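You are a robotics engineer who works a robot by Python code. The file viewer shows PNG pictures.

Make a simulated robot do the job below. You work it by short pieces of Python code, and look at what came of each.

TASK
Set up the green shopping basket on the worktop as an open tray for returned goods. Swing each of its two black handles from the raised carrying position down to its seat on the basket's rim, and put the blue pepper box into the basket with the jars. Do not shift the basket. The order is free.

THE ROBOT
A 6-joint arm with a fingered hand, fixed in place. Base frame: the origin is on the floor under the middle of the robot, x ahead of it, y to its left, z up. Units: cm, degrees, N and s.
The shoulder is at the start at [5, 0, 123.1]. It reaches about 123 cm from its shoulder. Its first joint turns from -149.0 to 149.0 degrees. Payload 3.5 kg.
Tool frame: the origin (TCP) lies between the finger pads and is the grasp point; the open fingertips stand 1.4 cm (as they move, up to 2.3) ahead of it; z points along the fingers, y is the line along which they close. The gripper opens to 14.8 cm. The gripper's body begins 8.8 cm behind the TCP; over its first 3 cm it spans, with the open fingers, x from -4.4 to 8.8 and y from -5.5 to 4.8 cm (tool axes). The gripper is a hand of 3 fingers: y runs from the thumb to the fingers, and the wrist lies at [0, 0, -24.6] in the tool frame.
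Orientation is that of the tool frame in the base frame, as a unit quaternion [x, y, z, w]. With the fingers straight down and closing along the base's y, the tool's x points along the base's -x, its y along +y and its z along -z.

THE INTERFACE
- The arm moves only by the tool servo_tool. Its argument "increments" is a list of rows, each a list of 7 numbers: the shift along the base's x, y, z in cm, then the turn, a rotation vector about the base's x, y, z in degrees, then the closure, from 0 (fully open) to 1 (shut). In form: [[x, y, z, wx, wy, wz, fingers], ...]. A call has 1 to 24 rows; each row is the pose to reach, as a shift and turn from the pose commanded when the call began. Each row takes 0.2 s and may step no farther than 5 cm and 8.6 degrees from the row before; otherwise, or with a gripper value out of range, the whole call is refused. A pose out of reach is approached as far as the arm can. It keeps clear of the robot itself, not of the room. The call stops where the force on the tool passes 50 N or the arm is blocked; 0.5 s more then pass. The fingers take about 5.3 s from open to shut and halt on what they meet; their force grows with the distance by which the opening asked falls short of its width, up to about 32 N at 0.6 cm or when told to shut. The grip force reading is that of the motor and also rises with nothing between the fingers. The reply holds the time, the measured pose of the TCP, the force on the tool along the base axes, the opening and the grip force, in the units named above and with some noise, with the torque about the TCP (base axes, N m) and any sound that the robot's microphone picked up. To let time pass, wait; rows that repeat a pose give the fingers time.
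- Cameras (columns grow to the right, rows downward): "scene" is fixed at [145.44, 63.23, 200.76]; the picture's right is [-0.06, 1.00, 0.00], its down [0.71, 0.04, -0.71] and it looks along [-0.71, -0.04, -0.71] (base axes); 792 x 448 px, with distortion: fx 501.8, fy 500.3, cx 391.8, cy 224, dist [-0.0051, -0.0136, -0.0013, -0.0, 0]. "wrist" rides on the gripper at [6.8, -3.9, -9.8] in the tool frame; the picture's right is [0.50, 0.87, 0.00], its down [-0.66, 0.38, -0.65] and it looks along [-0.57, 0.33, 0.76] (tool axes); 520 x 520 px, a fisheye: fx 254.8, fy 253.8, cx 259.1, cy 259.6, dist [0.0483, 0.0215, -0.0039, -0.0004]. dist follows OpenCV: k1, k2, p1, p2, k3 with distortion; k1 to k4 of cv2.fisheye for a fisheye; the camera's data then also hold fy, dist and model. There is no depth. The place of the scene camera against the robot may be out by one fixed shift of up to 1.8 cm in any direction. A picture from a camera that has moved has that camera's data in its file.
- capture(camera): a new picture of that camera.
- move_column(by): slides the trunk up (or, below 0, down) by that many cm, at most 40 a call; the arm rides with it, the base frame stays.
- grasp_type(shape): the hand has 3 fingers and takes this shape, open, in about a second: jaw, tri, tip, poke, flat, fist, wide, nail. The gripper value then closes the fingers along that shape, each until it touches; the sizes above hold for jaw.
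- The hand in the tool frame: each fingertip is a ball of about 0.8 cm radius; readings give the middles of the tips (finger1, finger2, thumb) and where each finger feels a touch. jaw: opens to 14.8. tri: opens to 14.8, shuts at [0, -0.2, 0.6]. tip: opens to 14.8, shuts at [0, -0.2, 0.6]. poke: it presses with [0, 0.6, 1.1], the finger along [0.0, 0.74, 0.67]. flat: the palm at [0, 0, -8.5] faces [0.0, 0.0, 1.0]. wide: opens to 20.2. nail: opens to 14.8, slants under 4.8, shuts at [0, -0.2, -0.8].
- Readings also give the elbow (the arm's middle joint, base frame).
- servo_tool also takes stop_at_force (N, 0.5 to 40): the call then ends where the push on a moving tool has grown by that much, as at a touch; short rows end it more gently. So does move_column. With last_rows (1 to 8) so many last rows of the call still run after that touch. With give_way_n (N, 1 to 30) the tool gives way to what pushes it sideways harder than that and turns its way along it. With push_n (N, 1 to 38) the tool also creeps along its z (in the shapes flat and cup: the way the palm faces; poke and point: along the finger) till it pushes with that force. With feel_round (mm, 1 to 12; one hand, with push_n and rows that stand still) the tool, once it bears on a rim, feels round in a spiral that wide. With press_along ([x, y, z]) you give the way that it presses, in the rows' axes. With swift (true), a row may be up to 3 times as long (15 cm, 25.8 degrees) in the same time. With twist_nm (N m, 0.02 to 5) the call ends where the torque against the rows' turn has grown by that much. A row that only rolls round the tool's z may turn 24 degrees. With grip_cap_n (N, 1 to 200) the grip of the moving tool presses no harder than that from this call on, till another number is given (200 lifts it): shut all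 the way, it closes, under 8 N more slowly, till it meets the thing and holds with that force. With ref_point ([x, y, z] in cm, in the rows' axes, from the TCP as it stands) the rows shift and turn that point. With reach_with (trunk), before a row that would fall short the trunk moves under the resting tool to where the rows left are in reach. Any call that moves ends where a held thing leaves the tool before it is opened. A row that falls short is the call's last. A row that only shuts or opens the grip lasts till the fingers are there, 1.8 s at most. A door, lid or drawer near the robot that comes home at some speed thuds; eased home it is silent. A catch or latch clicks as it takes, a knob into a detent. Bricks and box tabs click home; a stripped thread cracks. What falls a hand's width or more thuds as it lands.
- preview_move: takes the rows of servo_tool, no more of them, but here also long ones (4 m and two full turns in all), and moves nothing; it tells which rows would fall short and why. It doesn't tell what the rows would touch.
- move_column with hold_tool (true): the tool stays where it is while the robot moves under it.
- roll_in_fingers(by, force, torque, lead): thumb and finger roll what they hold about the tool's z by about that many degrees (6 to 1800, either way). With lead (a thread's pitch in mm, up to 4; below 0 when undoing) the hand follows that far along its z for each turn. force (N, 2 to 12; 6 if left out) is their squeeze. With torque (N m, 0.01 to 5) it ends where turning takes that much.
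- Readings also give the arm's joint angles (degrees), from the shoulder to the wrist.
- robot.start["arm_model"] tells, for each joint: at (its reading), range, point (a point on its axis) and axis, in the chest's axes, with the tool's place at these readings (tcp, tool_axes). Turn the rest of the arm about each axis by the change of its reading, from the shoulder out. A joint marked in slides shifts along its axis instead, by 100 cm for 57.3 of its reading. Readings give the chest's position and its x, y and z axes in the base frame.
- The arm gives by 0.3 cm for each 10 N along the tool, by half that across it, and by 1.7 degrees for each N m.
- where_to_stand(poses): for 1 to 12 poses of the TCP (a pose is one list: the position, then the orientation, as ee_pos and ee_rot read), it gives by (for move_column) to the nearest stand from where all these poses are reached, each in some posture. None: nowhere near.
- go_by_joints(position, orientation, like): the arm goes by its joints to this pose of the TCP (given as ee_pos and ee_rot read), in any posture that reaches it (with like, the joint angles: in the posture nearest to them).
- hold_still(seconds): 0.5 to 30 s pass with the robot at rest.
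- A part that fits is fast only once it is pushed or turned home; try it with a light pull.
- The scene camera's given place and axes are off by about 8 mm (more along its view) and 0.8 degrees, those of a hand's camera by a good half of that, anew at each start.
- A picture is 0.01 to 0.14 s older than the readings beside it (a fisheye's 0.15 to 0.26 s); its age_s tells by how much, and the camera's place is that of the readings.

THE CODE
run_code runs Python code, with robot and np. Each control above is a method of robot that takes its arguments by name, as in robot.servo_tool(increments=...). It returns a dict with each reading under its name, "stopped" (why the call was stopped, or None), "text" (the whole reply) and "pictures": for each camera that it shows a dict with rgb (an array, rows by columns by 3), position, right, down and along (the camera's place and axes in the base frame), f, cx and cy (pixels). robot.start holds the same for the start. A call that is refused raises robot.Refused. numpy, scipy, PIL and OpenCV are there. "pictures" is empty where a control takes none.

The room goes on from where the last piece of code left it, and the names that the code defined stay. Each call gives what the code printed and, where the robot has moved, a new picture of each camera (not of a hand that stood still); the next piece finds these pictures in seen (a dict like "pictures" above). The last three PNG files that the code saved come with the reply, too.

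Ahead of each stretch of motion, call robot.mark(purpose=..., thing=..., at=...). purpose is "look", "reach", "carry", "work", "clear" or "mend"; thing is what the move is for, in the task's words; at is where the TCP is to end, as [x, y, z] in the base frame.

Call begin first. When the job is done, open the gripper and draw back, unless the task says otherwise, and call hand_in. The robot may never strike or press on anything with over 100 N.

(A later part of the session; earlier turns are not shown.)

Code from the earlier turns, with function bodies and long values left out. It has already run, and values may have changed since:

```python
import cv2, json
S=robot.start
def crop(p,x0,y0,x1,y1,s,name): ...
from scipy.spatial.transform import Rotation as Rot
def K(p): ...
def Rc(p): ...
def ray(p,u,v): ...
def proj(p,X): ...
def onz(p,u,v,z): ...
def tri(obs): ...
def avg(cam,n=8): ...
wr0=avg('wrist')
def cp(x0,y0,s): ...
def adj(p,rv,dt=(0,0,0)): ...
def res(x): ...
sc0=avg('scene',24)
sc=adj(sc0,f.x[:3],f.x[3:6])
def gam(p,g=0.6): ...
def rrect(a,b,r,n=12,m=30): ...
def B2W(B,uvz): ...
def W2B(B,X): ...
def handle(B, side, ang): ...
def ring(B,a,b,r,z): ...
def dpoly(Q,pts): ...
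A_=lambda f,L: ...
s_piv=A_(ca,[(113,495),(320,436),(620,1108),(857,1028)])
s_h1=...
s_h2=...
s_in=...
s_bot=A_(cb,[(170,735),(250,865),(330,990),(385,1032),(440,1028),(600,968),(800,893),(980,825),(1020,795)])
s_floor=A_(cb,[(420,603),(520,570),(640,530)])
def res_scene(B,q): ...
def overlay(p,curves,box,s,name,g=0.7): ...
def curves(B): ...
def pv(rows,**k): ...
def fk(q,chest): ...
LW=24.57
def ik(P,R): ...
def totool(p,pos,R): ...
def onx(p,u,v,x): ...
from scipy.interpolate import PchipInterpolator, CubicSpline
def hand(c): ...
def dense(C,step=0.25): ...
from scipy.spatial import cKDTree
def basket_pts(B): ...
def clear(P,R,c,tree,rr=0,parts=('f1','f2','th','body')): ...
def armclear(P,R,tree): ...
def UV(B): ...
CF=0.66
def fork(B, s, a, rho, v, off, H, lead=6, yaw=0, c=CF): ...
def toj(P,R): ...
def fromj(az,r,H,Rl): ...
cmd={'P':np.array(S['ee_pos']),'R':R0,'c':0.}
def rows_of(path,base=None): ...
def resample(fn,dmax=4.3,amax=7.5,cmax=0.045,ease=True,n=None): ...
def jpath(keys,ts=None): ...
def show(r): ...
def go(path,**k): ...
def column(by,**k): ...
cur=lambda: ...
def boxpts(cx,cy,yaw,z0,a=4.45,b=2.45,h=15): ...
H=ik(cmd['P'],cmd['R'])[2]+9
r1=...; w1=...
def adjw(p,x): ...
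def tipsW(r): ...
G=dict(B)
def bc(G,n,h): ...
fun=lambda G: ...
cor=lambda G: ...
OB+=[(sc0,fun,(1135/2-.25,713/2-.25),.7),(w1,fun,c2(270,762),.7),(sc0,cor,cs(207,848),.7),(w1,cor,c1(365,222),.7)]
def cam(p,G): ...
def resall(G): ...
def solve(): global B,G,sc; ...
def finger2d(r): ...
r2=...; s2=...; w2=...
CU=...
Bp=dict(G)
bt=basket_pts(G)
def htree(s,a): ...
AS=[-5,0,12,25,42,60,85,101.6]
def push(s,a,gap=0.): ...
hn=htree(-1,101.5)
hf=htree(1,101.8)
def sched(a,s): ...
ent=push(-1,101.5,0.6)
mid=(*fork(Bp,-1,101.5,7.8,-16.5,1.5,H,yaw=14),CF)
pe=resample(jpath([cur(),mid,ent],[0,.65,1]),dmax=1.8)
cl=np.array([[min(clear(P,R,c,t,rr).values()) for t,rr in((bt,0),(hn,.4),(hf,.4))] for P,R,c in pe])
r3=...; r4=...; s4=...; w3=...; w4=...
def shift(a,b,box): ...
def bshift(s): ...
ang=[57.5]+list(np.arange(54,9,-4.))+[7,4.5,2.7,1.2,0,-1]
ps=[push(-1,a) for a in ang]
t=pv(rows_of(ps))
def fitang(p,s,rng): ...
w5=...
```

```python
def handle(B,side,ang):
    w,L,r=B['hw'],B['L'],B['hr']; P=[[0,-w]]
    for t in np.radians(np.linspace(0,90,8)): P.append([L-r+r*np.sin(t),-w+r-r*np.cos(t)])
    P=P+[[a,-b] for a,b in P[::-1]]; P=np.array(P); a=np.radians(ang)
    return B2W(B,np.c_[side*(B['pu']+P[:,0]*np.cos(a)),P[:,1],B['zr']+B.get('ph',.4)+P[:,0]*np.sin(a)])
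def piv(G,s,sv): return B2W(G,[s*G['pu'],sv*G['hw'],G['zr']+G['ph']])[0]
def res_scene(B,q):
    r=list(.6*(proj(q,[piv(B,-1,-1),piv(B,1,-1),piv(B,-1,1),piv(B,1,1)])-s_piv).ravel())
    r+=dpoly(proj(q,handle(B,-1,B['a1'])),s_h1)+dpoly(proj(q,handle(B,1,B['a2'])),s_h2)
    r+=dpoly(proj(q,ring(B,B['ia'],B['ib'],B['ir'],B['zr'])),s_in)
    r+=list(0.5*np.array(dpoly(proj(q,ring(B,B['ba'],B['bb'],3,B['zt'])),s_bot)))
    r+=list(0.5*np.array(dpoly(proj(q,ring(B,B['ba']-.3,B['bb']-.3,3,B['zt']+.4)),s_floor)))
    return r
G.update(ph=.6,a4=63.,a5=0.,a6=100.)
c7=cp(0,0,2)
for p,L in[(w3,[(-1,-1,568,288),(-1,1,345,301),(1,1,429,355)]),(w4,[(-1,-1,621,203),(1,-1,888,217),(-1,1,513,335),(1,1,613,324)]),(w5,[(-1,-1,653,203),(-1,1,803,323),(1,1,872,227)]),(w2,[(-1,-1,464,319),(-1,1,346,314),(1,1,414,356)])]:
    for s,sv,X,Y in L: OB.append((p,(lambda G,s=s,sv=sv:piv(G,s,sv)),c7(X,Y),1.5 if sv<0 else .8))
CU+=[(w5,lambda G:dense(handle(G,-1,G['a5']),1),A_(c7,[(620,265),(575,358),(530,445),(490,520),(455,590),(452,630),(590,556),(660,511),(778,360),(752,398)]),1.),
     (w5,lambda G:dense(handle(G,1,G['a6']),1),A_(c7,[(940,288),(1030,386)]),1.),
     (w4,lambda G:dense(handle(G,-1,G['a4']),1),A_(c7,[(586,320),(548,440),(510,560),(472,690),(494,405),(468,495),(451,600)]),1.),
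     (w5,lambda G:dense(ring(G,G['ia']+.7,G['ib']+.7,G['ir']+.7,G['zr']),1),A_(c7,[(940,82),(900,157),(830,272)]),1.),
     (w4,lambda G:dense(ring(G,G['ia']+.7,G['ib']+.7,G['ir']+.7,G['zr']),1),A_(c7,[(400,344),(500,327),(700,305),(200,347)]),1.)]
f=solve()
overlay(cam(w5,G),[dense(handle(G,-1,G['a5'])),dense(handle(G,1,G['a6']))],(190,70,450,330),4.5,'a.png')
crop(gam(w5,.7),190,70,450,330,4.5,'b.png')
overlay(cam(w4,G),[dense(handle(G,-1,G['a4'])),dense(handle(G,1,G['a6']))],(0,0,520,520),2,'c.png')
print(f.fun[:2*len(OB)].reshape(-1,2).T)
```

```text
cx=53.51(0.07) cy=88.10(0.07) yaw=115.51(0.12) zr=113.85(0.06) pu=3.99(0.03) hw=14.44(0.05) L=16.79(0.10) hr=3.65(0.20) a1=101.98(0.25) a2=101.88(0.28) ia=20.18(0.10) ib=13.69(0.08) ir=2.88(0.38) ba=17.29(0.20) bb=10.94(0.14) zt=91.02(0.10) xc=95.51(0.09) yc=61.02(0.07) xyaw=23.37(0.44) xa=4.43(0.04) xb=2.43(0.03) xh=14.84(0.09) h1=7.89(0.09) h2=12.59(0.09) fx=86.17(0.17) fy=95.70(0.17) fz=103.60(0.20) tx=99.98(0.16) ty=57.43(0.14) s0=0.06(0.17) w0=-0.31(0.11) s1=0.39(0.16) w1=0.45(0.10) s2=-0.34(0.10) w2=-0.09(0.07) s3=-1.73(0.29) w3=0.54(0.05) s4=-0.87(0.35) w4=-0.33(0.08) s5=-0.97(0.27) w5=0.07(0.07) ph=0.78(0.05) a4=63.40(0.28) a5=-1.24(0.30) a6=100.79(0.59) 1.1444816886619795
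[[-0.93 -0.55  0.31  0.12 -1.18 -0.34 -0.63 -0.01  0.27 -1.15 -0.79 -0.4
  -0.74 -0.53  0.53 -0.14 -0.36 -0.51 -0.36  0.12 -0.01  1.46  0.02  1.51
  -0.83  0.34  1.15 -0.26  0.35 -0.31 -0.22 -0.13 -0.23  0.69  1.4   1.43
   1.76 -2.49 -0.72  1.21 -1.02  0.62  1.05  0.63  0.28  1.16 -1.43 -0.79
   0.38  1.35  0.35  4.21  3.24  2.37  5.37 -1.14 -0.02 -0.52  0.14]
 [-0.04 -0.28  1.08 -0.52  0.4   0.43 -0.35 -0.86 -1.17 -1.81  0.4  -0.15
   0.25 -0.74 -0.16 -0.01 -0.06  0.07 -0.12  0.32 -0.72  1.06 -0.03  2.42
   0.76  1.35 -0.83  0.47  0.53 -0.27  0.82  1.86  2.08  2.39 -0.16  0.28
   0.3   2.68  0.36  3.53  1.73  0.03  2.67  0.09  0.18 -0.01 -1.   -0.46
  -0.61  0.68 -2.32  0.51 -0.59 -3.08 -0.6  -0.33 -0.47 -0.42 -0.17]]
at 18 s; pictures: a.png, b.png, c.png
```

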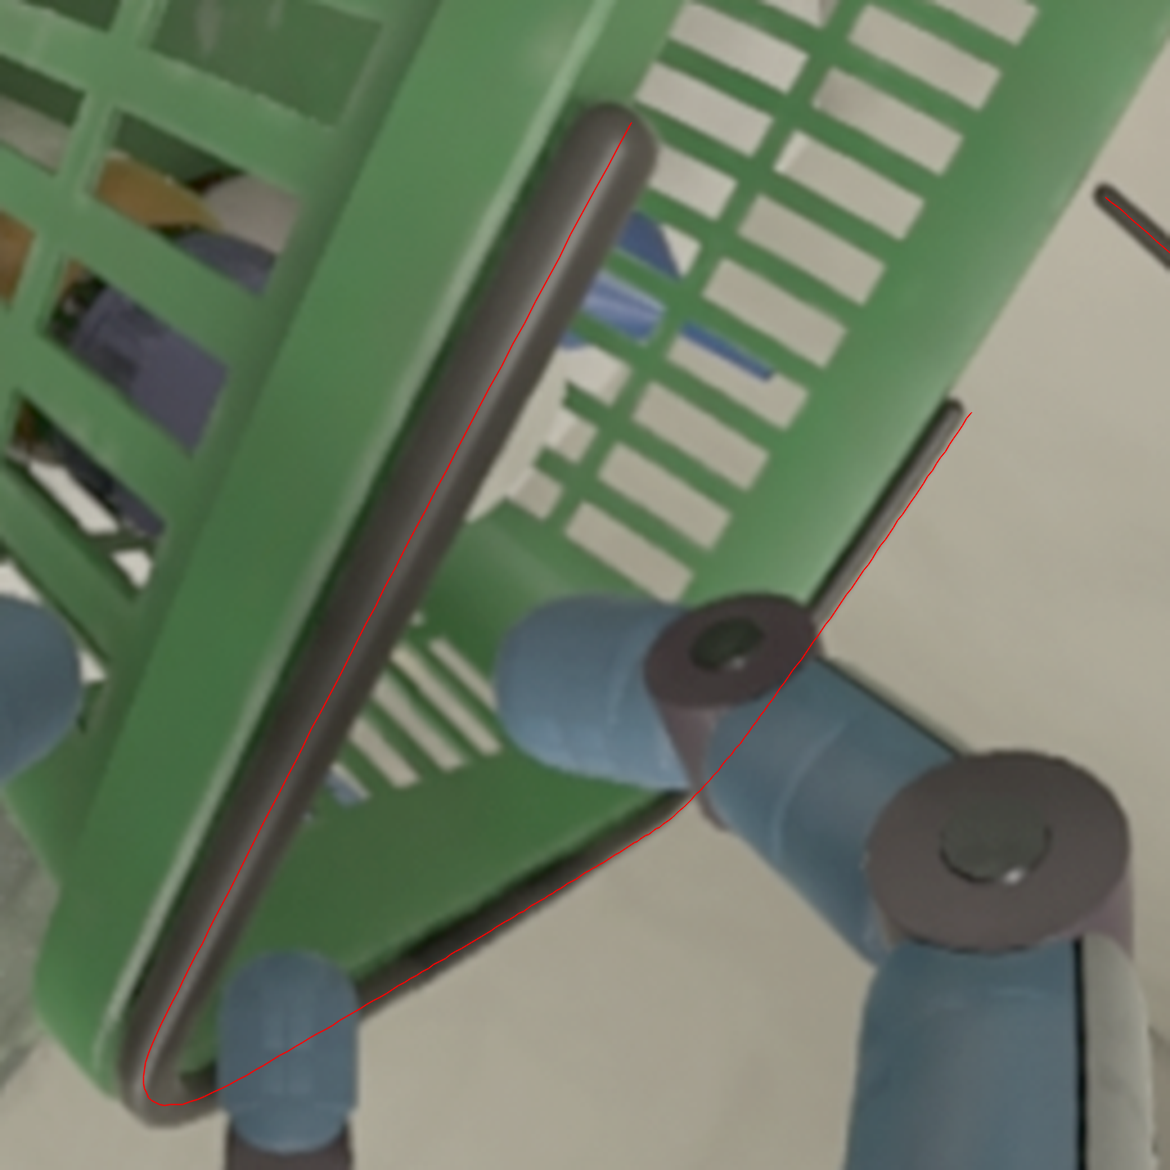

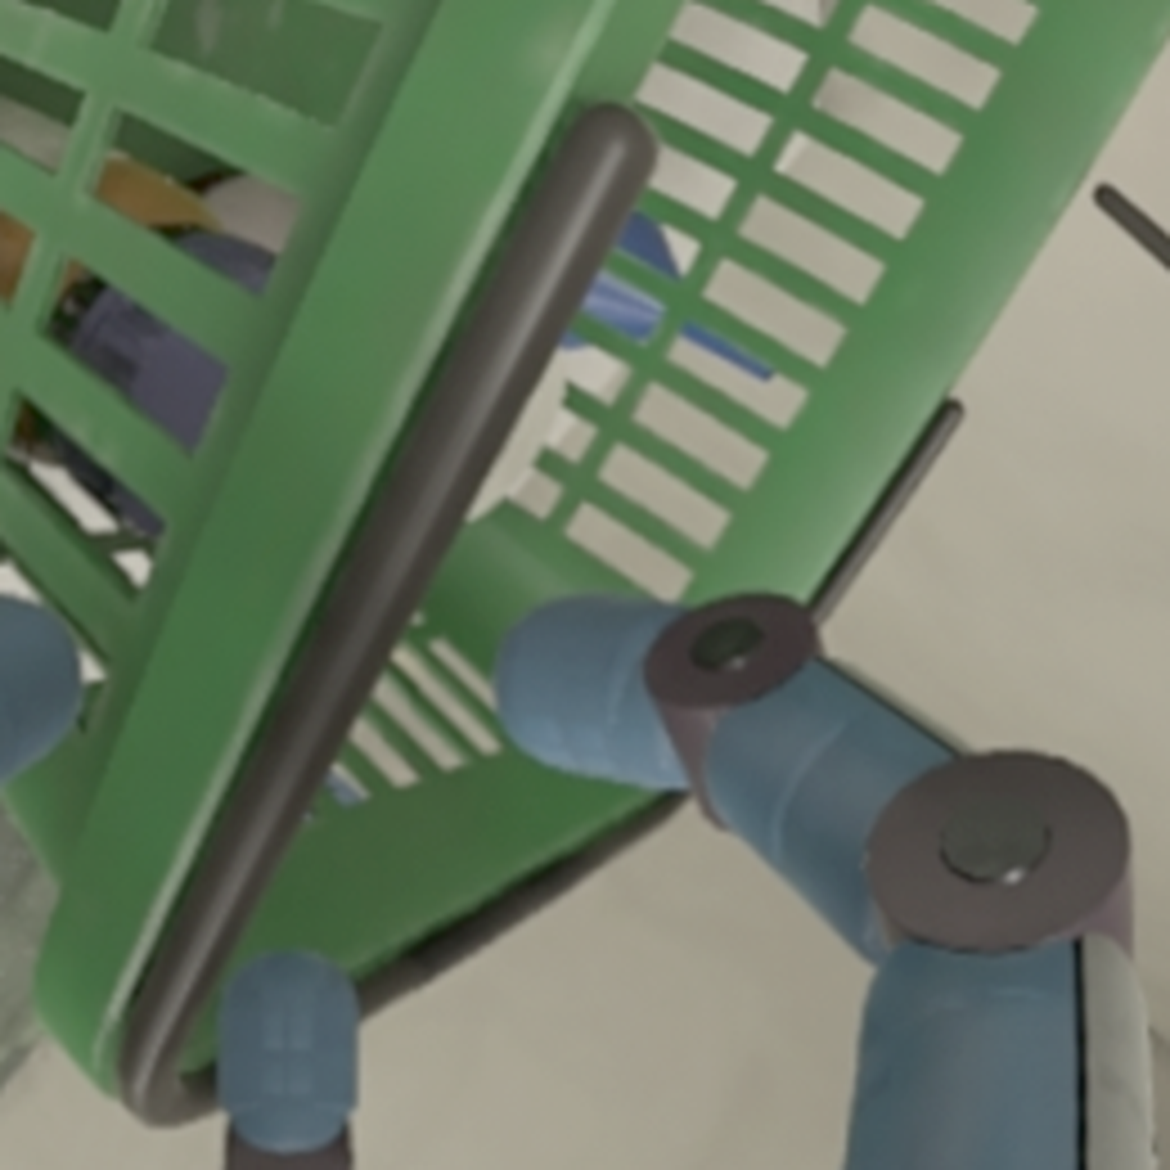

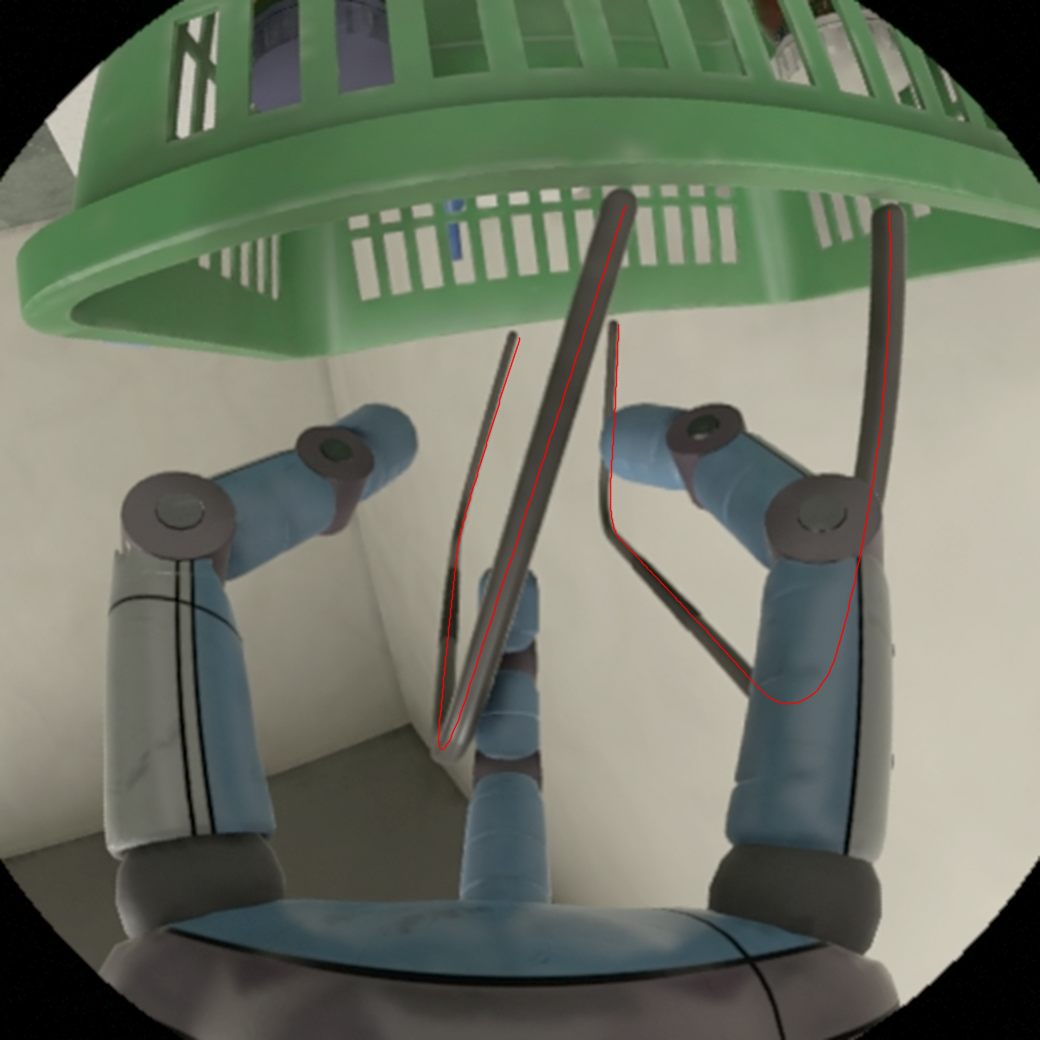

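```python
Bp=dict(G); Bp.update(zr=G['zr']+G['ph']-.4,ph=.4); bt=basket_pts(G)
def sched(a,s):
    f=lambda v:float(PchipInterpolator(AS,v)(a))
    return dict(rho=f([11.5,11.5,11.5,11.4,11.1,10.7,10.3,10.2]),v=f([-14.4,-14.4,-14.25,-13.5,-11.9,-11.9,-12.3,-12.5]),lead=f([9,9,9,8,7,6,6,6]),yaw=f([4,4,4,4,6,9,13,14]))
ent=push(1,100.8,0.7); hn=htree(-1,-1.2); hf=htree(1,100.8)
k1=(*fork(Bp,-1,20,9.5,-16.2,1.2,H,lead=30,yaw=6),CF)
k2=(*fork(Bp,1,100.8,9.2,-17.8,1.0,H,lead=22,yaw=13),CF)
k3=(*fork(Bp,1,100.8,10,-15.8,1.5,H,lead=9,yaw=14),CF)
fn=jpath([cur(),k1,k2,k3,ent],[0,.2,.7,.85,1]); pe=resample(fn,dmax=1.8,amax=7.8)
for P,R,c in pe: print(W2B(G,P)[0],ik(P,R),[min(clear(P,R,c,t,rr).values()) for t,rr in((bt,0),(hn,.4),(hf,.4))])
print(pv(rows_of(pe)))
for a in (100,85,60,42,30,20,10,0):
    P,R,c=push(1,a); print(a,W2B(G,P)[0],ik(P,R),clear(P,R,c,bt),clear(P,R,c,htree(1,a),.4),armclear(P,R,bt))
```

```text
[-11.79 -16.   116.16] [-69.51  65.47 132.12 -36.67 -54.1   61.08] [1.84, 1.07, 8.98]
[-11.09 -16.64 117.28] [-70.81  64.78 132.12 -40.67 -52.78  63.96] [2.33, 2.33, 8.52]
[ -9.94 -17.4  118.3 ] [-72.23  64.33 132.12 -44.06 -51.5   68.03] [3.17, 3.22, 7.98]
[ -8.43 -18.07 118.8 ] [-73.42  64.39 132.12 -45.42 -50.56  72.44] [3.93, 3.92, 7.37]
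[ -6.83 -18.59 119.22] [-74.55  64.75 132.12 -46.63 -49.88  79.25] [4.57, 4.47, 6.39]
[ -5.24 -19.02 119.6 ] [-75.63  65.26 132.12 -47.83 -49.39  87.74] [5.13, 4.78, 5.26]
[ -3.85 -19.35 119.91] [-76.55  65.81 132.12 -48.88 -49.1   96.31] [5.61, 5.01, 4.41]
[ -2.62 -19.61 120.16] [-77.34  66.36 132.12 -49.8  -48.93 104.74] [5.75, 5.2, 3.78]
[ -1.48 -19.82 120.38] [-78.03  66.92 132.12 -50.58 -48.82 113.05] [5.87, 5.36, 3.33]
[ -0.43 -19.98 120.56] [-78.63  67.48 132.12 -51.23 -48.71 121.24] [5.97, 5.54, 2.99]
[  0.57 -20.08 120.72] [-79.13  68.04 132.12 -51.73 -48.53 129.28] [6.04, 5.87, 2.74]
[  1.48 -20.05 120.88] [-79.46  68.57 132.12 -52.07 -48.11 137.12] [6.04, 6.3, 2.49]
[  2.06 -19.64 121.15] [-79.36  68.99 132.12 -52.43 -47.09 144.74] [5.85, 6.52, 2.02]
[  1.96 -18.49 121.7 ] [-78.59  69.29 132.12 -53.51 -45.5  152.5 ] [5.4, 6.14, 1.21]
[  2.07 -16.81 122.04] [-77.48  70.13 132.12 -53.6  -43.74 155.74] [4.81, 5.65, 0.26]
[  2.17 -15.35 122.15] [-76.65  71.1  132.12 -53.48 -43.   156.53] [4.54, 5.4, 0.43]
[  2.13 -14.57 122.16] [-76.22  71.63 132.12 -53.45 -42.89 156.63] [4.53, 5.23, 0.68]
every row is in reach
fingertips at the last pose, as now bent (base frame): [[41.8, 83.3, 124.4], [39.7, 82.3, 119.1], [37.8, 86.7, 122.2]]
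100 [  2.93 -14.55 122.3 ] [-76.64  72.22 132.12 -54.17 -43.09 156.47] {'f1': 9.99, 'f2': 4.68, 'th': 7.64, 'body': 10.74} {'f1': -0.0, 'f2': 0.61, 'th': 2.4, 'body': 4.53} 22.1
85 [  5.03 -14.31 122.3 ] [-77.75  74.25 132.12 -55.44 -44.77 142.48] {'f1': 10.38, 'f2': 5.14, 'th': 6.82, 'body': 10.63} {'f1': -0.0, 'f2': 0.46, 'th': 2.47, 'body': 4.52} 22.0
60 [  8.57 -13.82 121.25] [-79.66  78.78 132.12 -55.18 -50.77 119.11] {'f1': 9.45, 'f2': 5.2, 'th': 4.55, 'body': 9.84} {'f1': -0.0, 'f2': 0.41, 'th': 2.69, 'body': 4.21} 21.5
42 [ 10.68 -13.77 119.68] [-80.61  81.93 132.12 -52.17 -55.62  99.77] {'f1': 7.48, 'f2': 4.61, 'th': 2.36, 'body': 8.94} {'f1': -0.0, 'f2': 0.52, 'th': 2.67, 'body': 4.25} 20.9
30 [ 11.37 -14.75 118.84] [-81.45  82.77 132.12 -50.68 -58.54  88.  ] {'f1': 6.08, 'f2': 4.3, 'th': 1.47, 'body': 9.06} {'f1': -0.0, 'f2': 0.6, 'th': 2.3, 'body': 5.57} 21.3
20 [ 11.81 -15.45 118.07] [-81.78  83.13 132.12 -48.62 -59.87  77.89] {'f1': 4.9, 'f2': 3.95, 'th': 1.36, 'body': 9.06} {'f1': -0.0, 'f2': 0.92, 'th': 2.25, 'body': 6.63} 21.4
10 [ 12.24 -15.71 116.75] [-81.56  83.95 132.12 -44.52 -61.33  67.28] {'f1': 3.15, 'f2': 2.91, 'th': 1.45, 'body': 8.41} {'f1': 0.0, 'f2': 0.76, 'th': 2.48, 'body': 6.98} 20.9
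0 [ 12.42 -15.65 115.17] [-80.86  84.99 132.12 -39.35 -63.11  57.3 ] {'f1': 1.18, 'f2': 1.46, 'th': 1.6, 'body': 7.31} {'f1': -0.0, 'f2': 0.42, 'th': 2.59, 'body': 6.84} 19.9
at 18 s; pictures: scene, wrist
```

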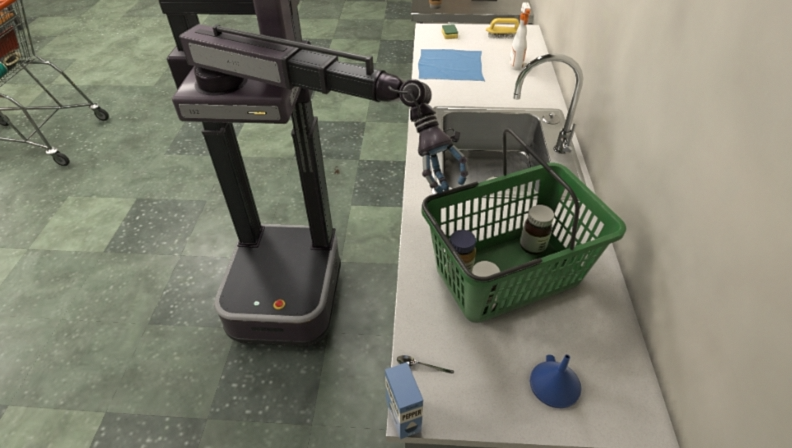

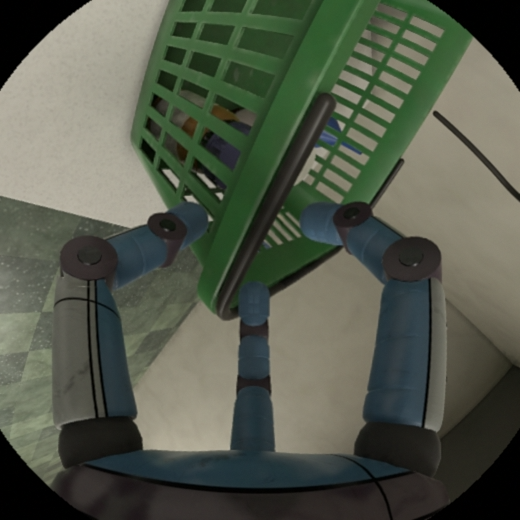

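```python
tb=onz(sc,562.5,149,G['zt']); cand=[]
for u,v in[(517,97),(522,72),(540,59),(560,57)]:
    for z in np.arange(100,150,.5):
        X=onz(sc,u,v,z)
        if np.hypot(*(X-tb)[:2])<25: cand.append(X)
tt=cKDTree(np.array(cand))
k2=(*fork(Bp,1,100.8,9.2,-17.8,1.4,H,lead=22,yaw=13),CF)
k3=(*fork(Bp,1,100.8,10,-15.8,2.0,H,lead=9,yaw=14),CF)
pe=resample(jpath([cur(),k1,k2,k3,ent],[0,.2,.7,.85,1]),dmax=1.8,amax=7.8)
cl=np.array([[min(clear(P,R,c,t,rr).values()) for t,rr in((bt,0),(hn,.4),(hf,.4))] for P,R,c in pe]); print(cl.T)
ang=[99]+list(np.linspace(94,12,18))+[8,5,2.7,1.2,0]
ps=[push(1,a) for a in ang]
tc=min(min(clear(P,R,c,tt,1.5).values()) for P,R,c in ps); print('tap',tc,len(ps))
if cl.min()>.5 and tc>4:
    robot.mark(purpose='reach',thing='far black handle',at=[float(v) for v in ent[0]])
    r6=go(pe); w6=avg('wrist',3)
    t=pv(rows_of(ps)); print(t)
    if t.startswith('every') and not r6['stopped']:
        robot.mark(purpose='work',thing='far black handle',at=[float(v) for v in ps[-1][0]])
        r7=go(ps,stop_at_force=3); w7=avg('wrist',4); s7=avg('scene'); bshift(s7)
        overlay(cam(w7,G),[dense(handle(G,1,-1.2))],(0,0,520,520),2,'a.png')
        overlay(cam(s7,G),[],(400,110,650,340),4,'b.png')
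```

```text
[[1.83 2.33 3.17 3.93 4.57 5.13 5.58 5.72 5.83 5.93 5.99 6.   5.79 5.31
  4.76 4.54 4.53]
 [1.06 2.33 3.22 3.92 4.46 4.77 4.99 5.17 5.33 5.48 5.77 6.14 6.27 5.81
  5.36 5.28 5.23]
 [8.97 8.51 7.98 7.37 6.4  5.31 4.5  3.91 3.46 3.13 2.87 2.6  2.15 1.47
  0.66 0.59 0.68]]
tap 5.94 24
time_s: 21.8 | ee_pos: [39.11, 83.82, 122.18] | ee_rot: [0.801, 0.251, 0.501, -0.208] | ft_force: [0.4, -0.1, -0.2] | torque: [0.0, 0.01, 0.01] | gripper_width: 5.08 | gripper_force: 0.2 | shape: jaw | fingertips: [[2.9, 1.72, 0.52], [-2.85, 1.65, 0.55], [-0.02, -3.25, 0.6]] | joint angles: [-76.2, 0.0, 7.0, 8.8, -52.9, -42.7, 156.0] | joints allow a turn about the tool's z of: [10.0, -320.0] | trunk travel left (down, up): [-83.6, 13.4] | chest position: [-0.06, 0.13, 132.23]
err [-0.33  0.07  0.02] [-0.21  0.27  0.45]
every row is in reach
fingertips at the last pose, as now bent (base frame): [[33.7, 95.9, 115.9], [36.8, 91.0, 116.0], [32.4, 91.5, 112.4]]
time_s: 28.5 | ee_pos: [33.87, 92.8, 114.93] | ee_rot: [0.434, 0.811, 0.332, 0.209] | ft_force: [0.8, -0.9, 0.6] | torque: [0.01, 0.01, 0.01] | gripper_width: 5.13 | gripper_force: 0.0 | shape: jaw | fingertips: [[2.9, 1.72, 0.52], [-2.85, 1.65, 0.55], [-0.01, -3.41, 0.6]] | joint angles: [-80.8, 0.0, 10.9, 12.6, -39.1, -63.1, 56.9] | joints allow a turn about the tool's z of: [110.0, -230.0] | trunk travel left (down, up): [-83.6, 13.4] | chest position: [0.1, 0.01, 132.23]
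err [-0.17  0.22 -0.24] [-0.24  0.09  0.3 ]
basket shift px [array([ 0.59, -1.3 ], dtype=float32), array([ 0.02, -0.03], dtype=float32), array([-0.23, -0.73], dtype=float32)]
at 29 s; pictures: scene, wrist, a.png, b.png
```

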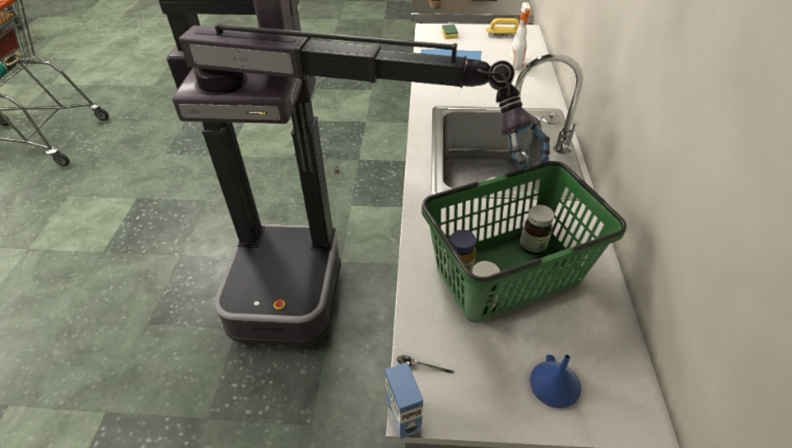

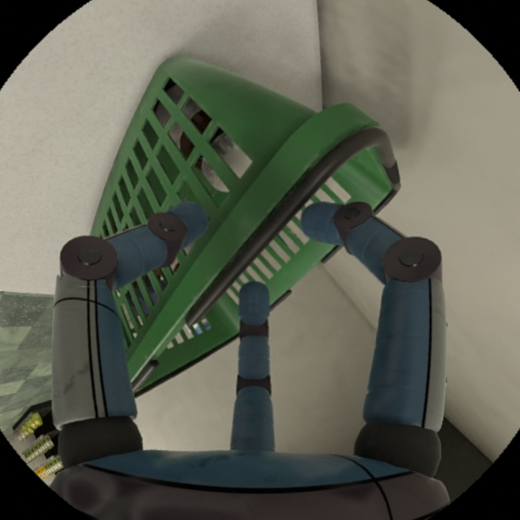

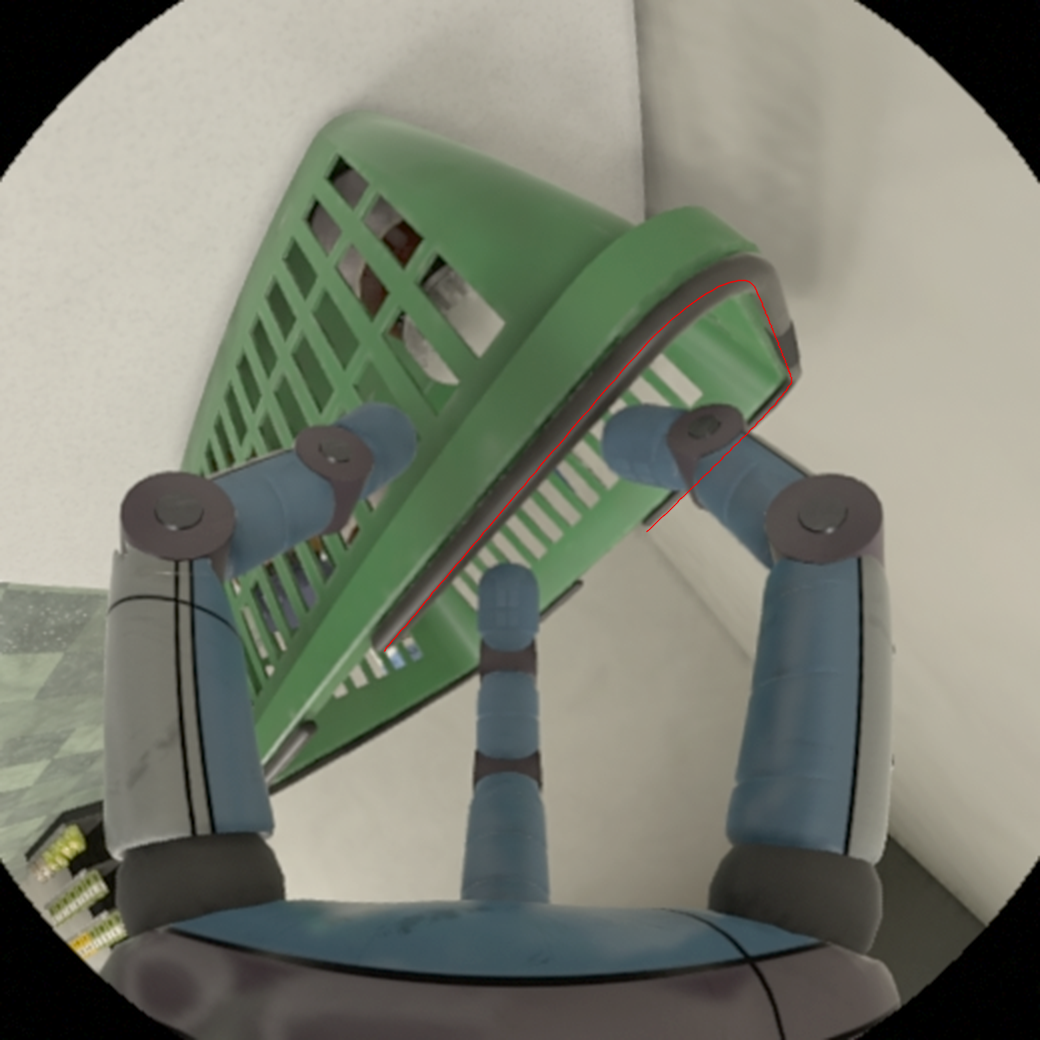

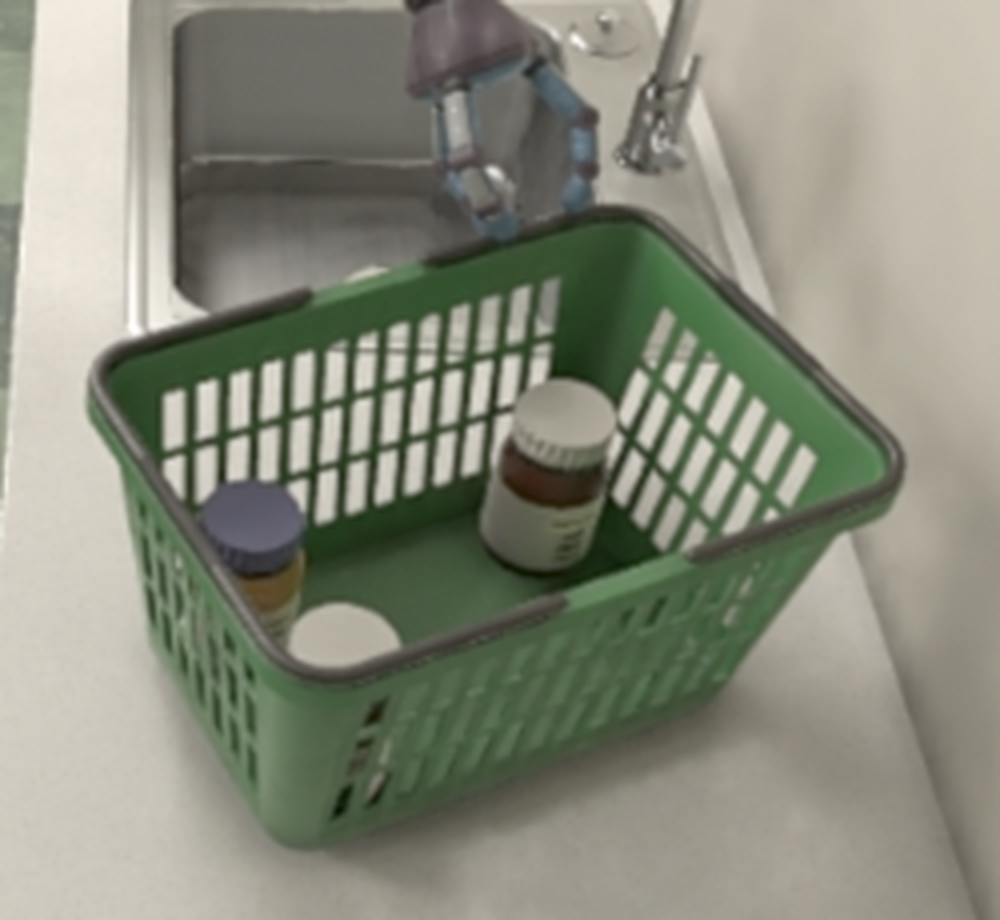

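```python
def ori(az,th,roll=0):
    a,t=np.radians([az,th]); d=np.array([np.cos(a),np.sin(a),0]); Z=np.array([0,0,1.]); z=np.sin(t)*d-np.cos(t)*Z; x=np.cos(t)*d+np.sin(t)*Z
    return Rot.from_matrix(np.c_[x,np.cross(z,x),z])*Rot.from_rotvec([0,0,np.radians(roll)])
def atH(xy,R,Hh): return np.r_[xy[:2],Hh+LW*R.as_matrix()[2,2]]
TH=28
def grasp_pose(G,depth=4.0):
    R=ori(G['xyaw'],TH); r=(2*G['xb']+1.6)/1.5
    return np.array([G['xc'],G['yc'],G['zt']+G['xh']-depth])-R.apply([0,-.25*r,.55]),R
Pg,Rg=grasp_pose(G); CO=0.22
print(Pg,ik(Pg,Rg))
full=cKDTree(np.vstack([bt.data,dense(handle(G,1,0))+[0,0,.5],dense(handle(G,-1,0))+[0,0,.5]])); xt=boxpts(G['xc'],G['yc'],G['xyaw'],G['zt'])
R1=ori(32,62,-78); ka=(atH(B2W(G,[10.5,-16.0,0])[0],R1,H),R1,CF)
R2=ori(32,72,-42); kb=(atH(B2W(G,[-3,-2,0])[0],R2,H),R2,.56)
R3=ori(28,68,-10); kc=(atH(B2W(G,[-23,14,0])[0],R3,H),R3,.36)
R4=ori(24,43,0); kd=(atH(Pg+[-2,1.5,0],R4,H),R4,.24)
ke=(atH(Pg,Rg,H),Rg,CO)
fn=jpath([cur(),ka,kb,kc,kd,ke],[0,.12,.34,.6,.86,1]); pc=resample(fn,dmax=4.6,amax=7.5); print(len(pc))
for P,R,c in pc: print(P,ik(P,R),round(c,2),[min(clear(P,R,c,t).values()) for t in(full,xt,tt)])
print(pv(rows_of(pc[:24])))
```

```text
[ 95.7   59.92 102.35] [-34.7   97.39 124.04  -5.97 -62.59 102.79]
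23
[ 33.91  92.37 116.05] [-81.28  84.15 132.12 -42.05 -61.76  60.59] 0.66 [0.93, 61.5, 7.66]
[ 34.    91.76 117.73] [-81.78  82.58 132.12 -47.16 -59.48  67.04] 0.66 [1.76, 61.45, 8.45]
[ 34.39  90.95 119.61] [-82.01  80.9  132.12 -52.67 -57.1   75.08] 0.66 [2.31, 61.14, 9.7]
[ 34.72  90.66 120.95] [-81.91  79.77 132.12 -56.05 -54.51  83.11] 0.66 [2.84, 60.98, 10.75]
[ 36.7   90.27 121.9 ] [-80.48  79.04 132.12 -57.84 -51.42  90.34] 0.65 [2.94, 59.2, 12.41]
[ 40.02  89.44 122.75] [-78.08  78.45 132.12 -59.2  -48.15  97.2 ] 0.63 [3.91, 56.06, 14.93]
[ 44.11  88.19 123.53] [-75.13  77.98 132.12 -60.36 -45.   103.83] 0.61 [4.6, 52.14, 18.19]
[ 48.26  86.65 124.14] [-72.14  77.68 132.12 -61.21 -42.41 109.67] 0.59 [5.88, 48.08, 21.7]
[ 52.34  84.85 124.5 ] [-69.2   77.54 132.12 -61.52 -40.55 114.76] 0.56 [7.49, 43.93, 25.28]
[ 56.37  82.92 124.51] [-66.26  77.63 132.12 -60.71 -39.26 119.14] 0.54 [8.02, 39.79, 28.93]
[ 60.42  81.03 124.32] [-63.21  77.96 132.12 -58.76 -37.75 123.06] 0.5 [8.67, 35.53, 32.8]
[ 64.47  79.16 124.02] [-60.09  78.48 132.12 -55.94 -36.07 126.31] 0.46 [6.48, 31.33, 36.87]
[ 68.5   77.26 123.67] [-56.94  79.16 132.12 -52.4  -34.31 128.56] 0.43 [4.51, 27.27, 41.1]
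[ 72.49  75.28 123.3 ] [-53.79  79.97 132.12 -48.24 -32.63 129.42] 0.39 [4.33, 23.25, 45.44]
[ 76.41  73.17 122.87] [-50.69  80.9  132.12 -43.55 -31.3  128.33] 0.36 [5.86, 19.4, 49.75]
[ 80.19  70.97 121.95] [-47.74  82.17 132.12 -37.53 -31.45 124.8 ] 0.33 [6.08, 15.54, 53.95]
[ 83.78  68.72 120.54] [-44.93  83.79 132.12 -30.71 -33.23 120.17] 0.31 [7.26, 11.82, 58.12]
[ 87.18  66.38 118.82] [-42.21  85.71 132.12 -24.04 -36.34 115.51] 0.29 [9.31, 8.42, 62.37]
[ 90.38  63.97 116.84] [-39.55  87.99 132.12 -17.88 -40.8  111.3 ] 0.26 [12.14, 5.77, 66.78]
[ 93.2   61.76 114.65] [-37.13  90.8  132.12 -12.57 -46.78 107.79] 0.24 [15.15, 3.61, 71.17]
[ 94.96  60.54 112.62] [-35.61  93.78 132.12  -8.88 -53.46 105.26] 0.23 [17.22, 2.12, 74.47]
[ 95.67  59.94 111.12] [-34.83  96.16 132.12  -6.7  -59.39 103.54] 0.22 [18.24, 1.73, 76.54]
[ 95.7   59.92 110.43] [-34.7   97.39 132.12  -5.97 -62.59 102.79] 0.22 [18.36, 1.57, 77.22]
every row is in reach
fingertips at the last pose, as now bent (base frame): [[98.8, 59.5, 111.3], [94.1, 57.6, 108.5], [94.5, 63.2, 109.9]]
at 29 s; pictures: scene, wrist
```

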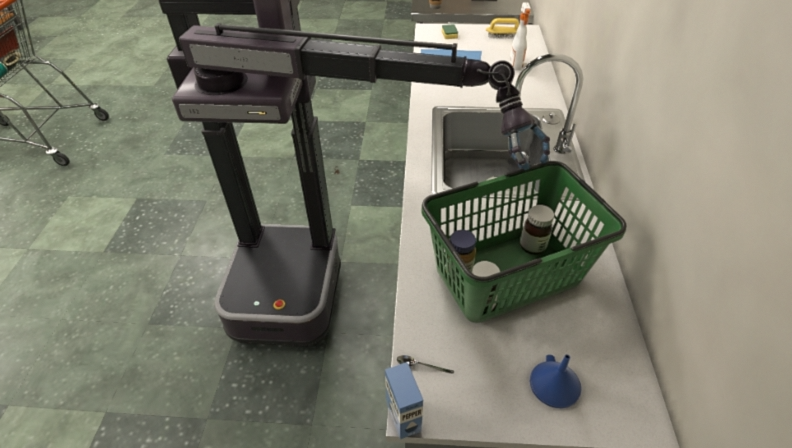

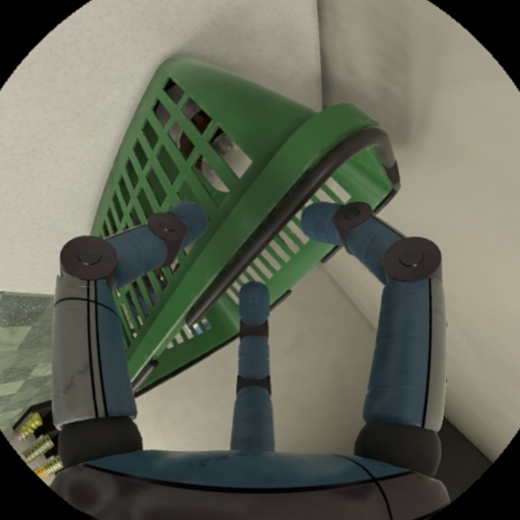

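```python
pc=resample(lambda t:fn(t*.86),dmax=4.5,amax=7.2); print(len(pc))
robot.mark(purpose='reach',thing='blue pepper box',at=[float(v) for v in Pg])
r8=go(pc); w8=avg('wrist',6); s8=avg('scene'); bshift(s8)
def boxcurves(G): return [dense(np.array([bc(G,n,'xh') for n in 'ABCDA']))]+[dense(np.array([bc(G,n,0),bc(G,n,'xh')])) for n in 'ABCD']
overlay(cam(w8,G),boxcurves(G),(100,100,420,420),3.5,'a.png',1)
overlay(cam(s8,G),[],(400,110,650,340),4,'b.png')
```

```text
21
time_s: 33.2 | ee_pos: [93.69, 61.68, 114.14] | ee_rot: [0.911, 0.195, 0.357, -0.075] | ft_force: [0.6, -0.6, 0.1] | torque: [-0.01, 0.04, 0.02] | gripper_width: 11.12 | gripper_force: 0.0 | shape: jaw | fingertips: [[5.54, 3.15, 0.68], [-5.48, 3.2, 0.61], [0.02, -6.38, 0.59]] | joint angles: [-36.8, 0.0, 12.9, 14.3, -11.6, -48.5, 107.0] | joints allow a turn about the tool's z of: [60.0, -280.0] | trunk travel left (down, up): [-83.6, 13.4] | chest position: [0.1, 0.02, 132.21]
err [-0.01  0.26 -0.01] [-0.23  0.15  0.11]
basket shift px [array([ 0.48, -1.27], dtype=float32), array([0.05, 0.02], dtype=float32), array([-0.36, -1.15], dtype=float32)]
at 33 s; pictures: scene, wrist, a.png, b.png
```

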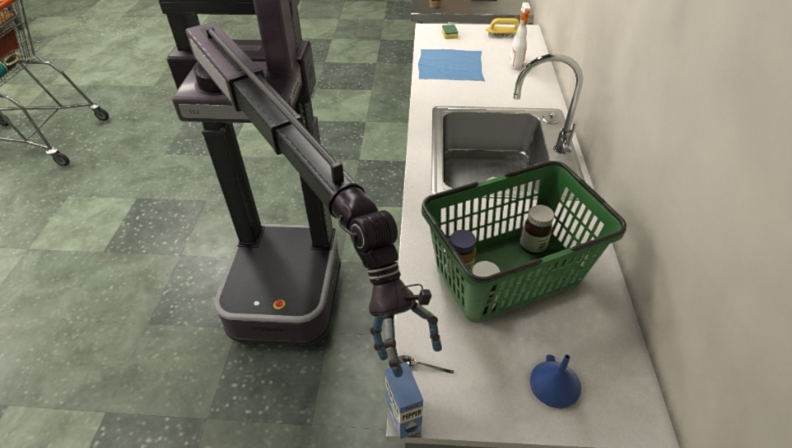

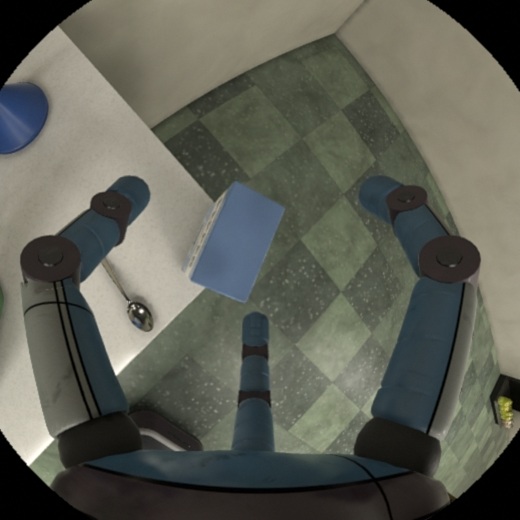

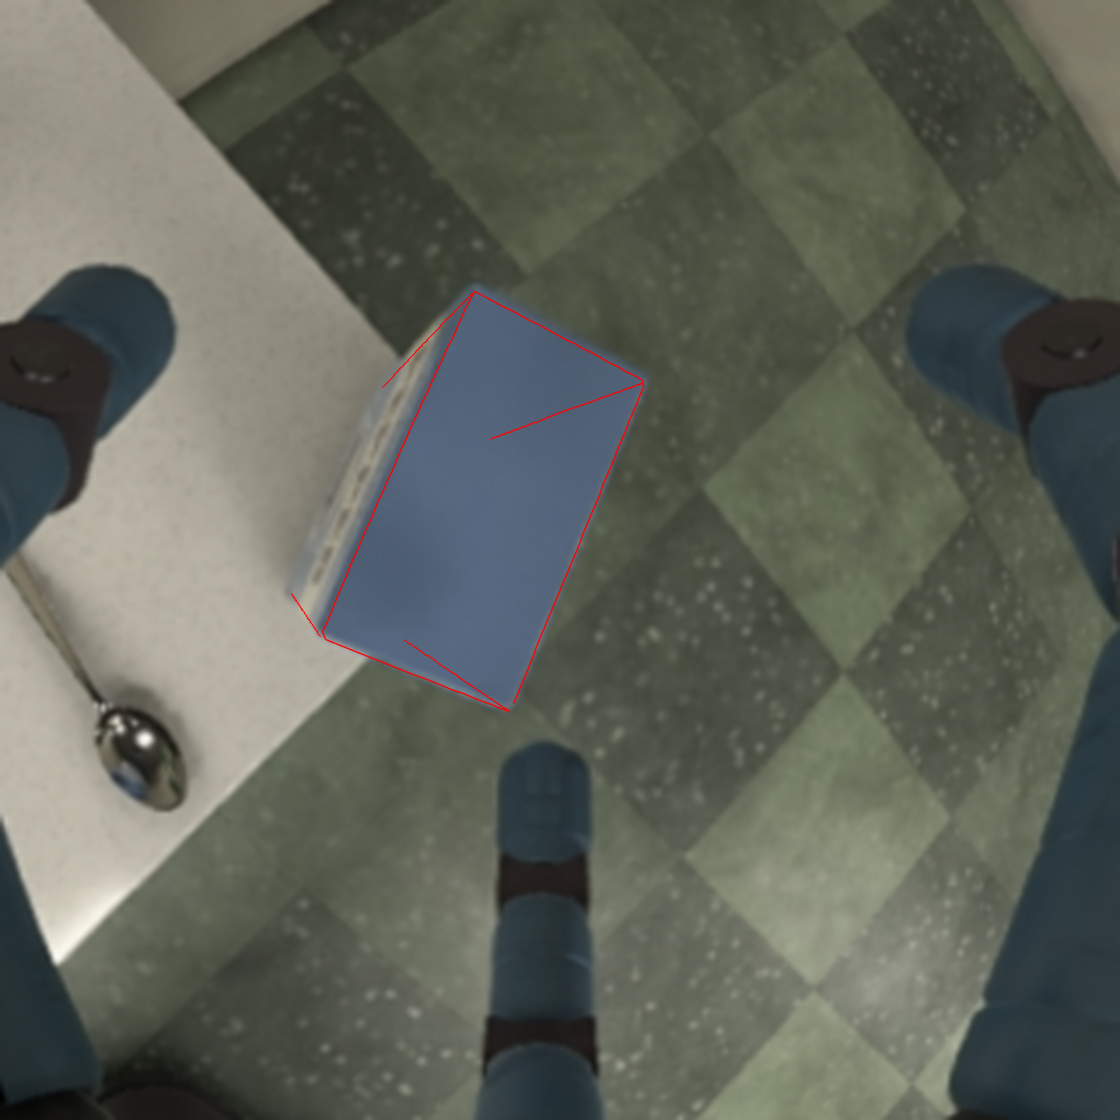

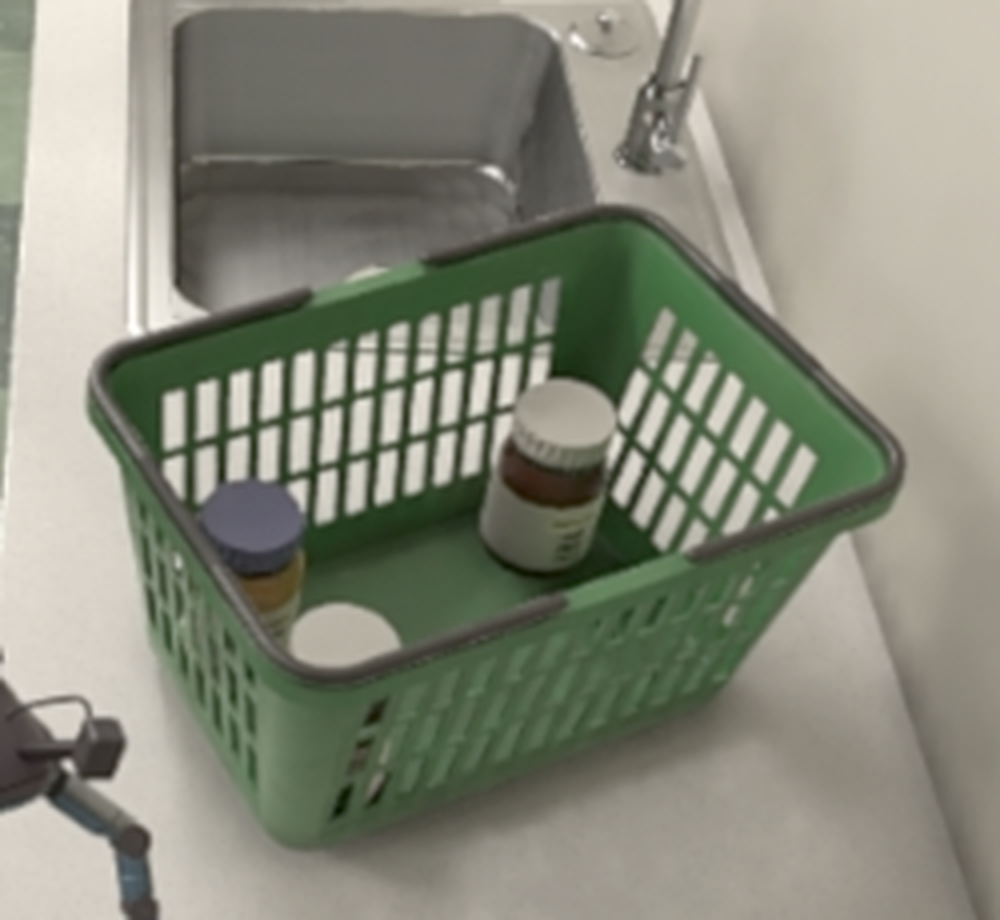

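```python
c8=cp(100,100,3.5); q8=cam(w8,G)
top=np.array([onz(q8,*c8(*t),G['zt']+G['xh']) for t in[(511,707),(325,631),(475,284),(650,379)]]); print(top,top.mean(0))
d=(top[2]+top[3]-top[0]-top[1]); Gx=dict(G); Gx.update(xc=(top.mean(0)[0]+G['xc'])/2,yc=(top.mean(0)[1]+G['yc'])/2,xyaw=np.degrees(np.arctan2(d[1],d[0]))); print(Gx['xyaw'])
Pg,Rg=grasp_pose(Gx,4.2); bias=np.array([-.08,.2,0])
pd=resample(jpath([cur(),(atH(Pg-bias,Rg,H),Rg,.24)]),dmax=2,amax=5); print(len(pd),[min(clear(P,R,c,xt).values()) for P,R,c in pd],clear(Pg,Rg,.24,xt))
t=pv(rows_of(pd)); print(t)
if t.startswith('every'):
    go(pd); r9=column(Pg[2]-cmd['P'][2]); w9=avg('wrist',3)
    bb=dict(cx=Gx['xc'],cy=Gx['yc'],yaw=Gx['xyaw']); print(W2B(bb,tipsW(r9)))
    overlay(cam(w9,G),boxcurves(Gx),(0,0,520,520),2,'a.png',1)
```

```text
[[ 92.51  57.07 105.86]
 [ 90.65  61.51 105.86]
 [ 98.76  65.11 105.86]
 [100.7   60.5  105.86]] [ 95.66  61.05 105.86]
23.33776535456407
5 [2.77, 2.1, 1.63, 1.59, 1.68] {'f1': 0.98, 'f2': 1.11, 'th': 1.57, 'body': 0.89}
every row is in reach
fingertips at the last pose, as now bent (base frame): [[101.7, 58.9, 112.5], [92.8, 55.0, 107.3], [93.5, 65.8, 109.9]]
time_s: 34.8 | ee_pos: [95.77, 59.91, 110.47] | ee_rot: [0.949, 0.199, 0.238, -0.051] | ft_force: [0.5, 0.3, -0.4] | torque: [0.0, -0.02, 0.03] | gripper_width: 11.12 | gripper_force: 0.0 | shape: jaw | fingertips: [[5.54, 3.15, 0.68], [-5.48, 3.2, 0.61], [0.02, -6.38, 0.59]] | joint angles: [-34.5, 0.0, 14.6, 15.9, -5.7, -62.4, 102.3] | joints allow a turn about the tool's z of: [70.0, -270.0] | trunk travel left (down, up): [-83.6, 13.4] | chest position: [0.09, -0.04, 132.02]
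err [-0.09  0.17  0.04] [ 0.18 -0.12  0.38]
time_s: 36.3 | ee_pos: [95.6, 59.91, 102.25] | ee_rot: [0.949, 0.198, 0.238, -0.05] | ft_force: [0.5, 0.0, -0.5] | torque: [-0.01, 0.01, -0.03] | gripper_width: 11.12 | gripper_force: 0.1 | shape: jaw | fingertips: [[5.54, 3.15, 0.68], [-5.48, 3.2, 0.61], [0.02, -6.38, 0.59]] | joint angles: [-34.6, 0.0, 14.7, 15.8, -5.7, -62.3, 102.3] | trunk travel left (down, up): [-75.3, 21.7] | chest position: [0.06, -0.01, 123.77]
[[  4.79   4.16 104.26]
 [ -4.96   4.25  99.12]
 [ -0.16  -5.35 101.74]]
at 36 s; pictures: scene, wrist, a.png
```

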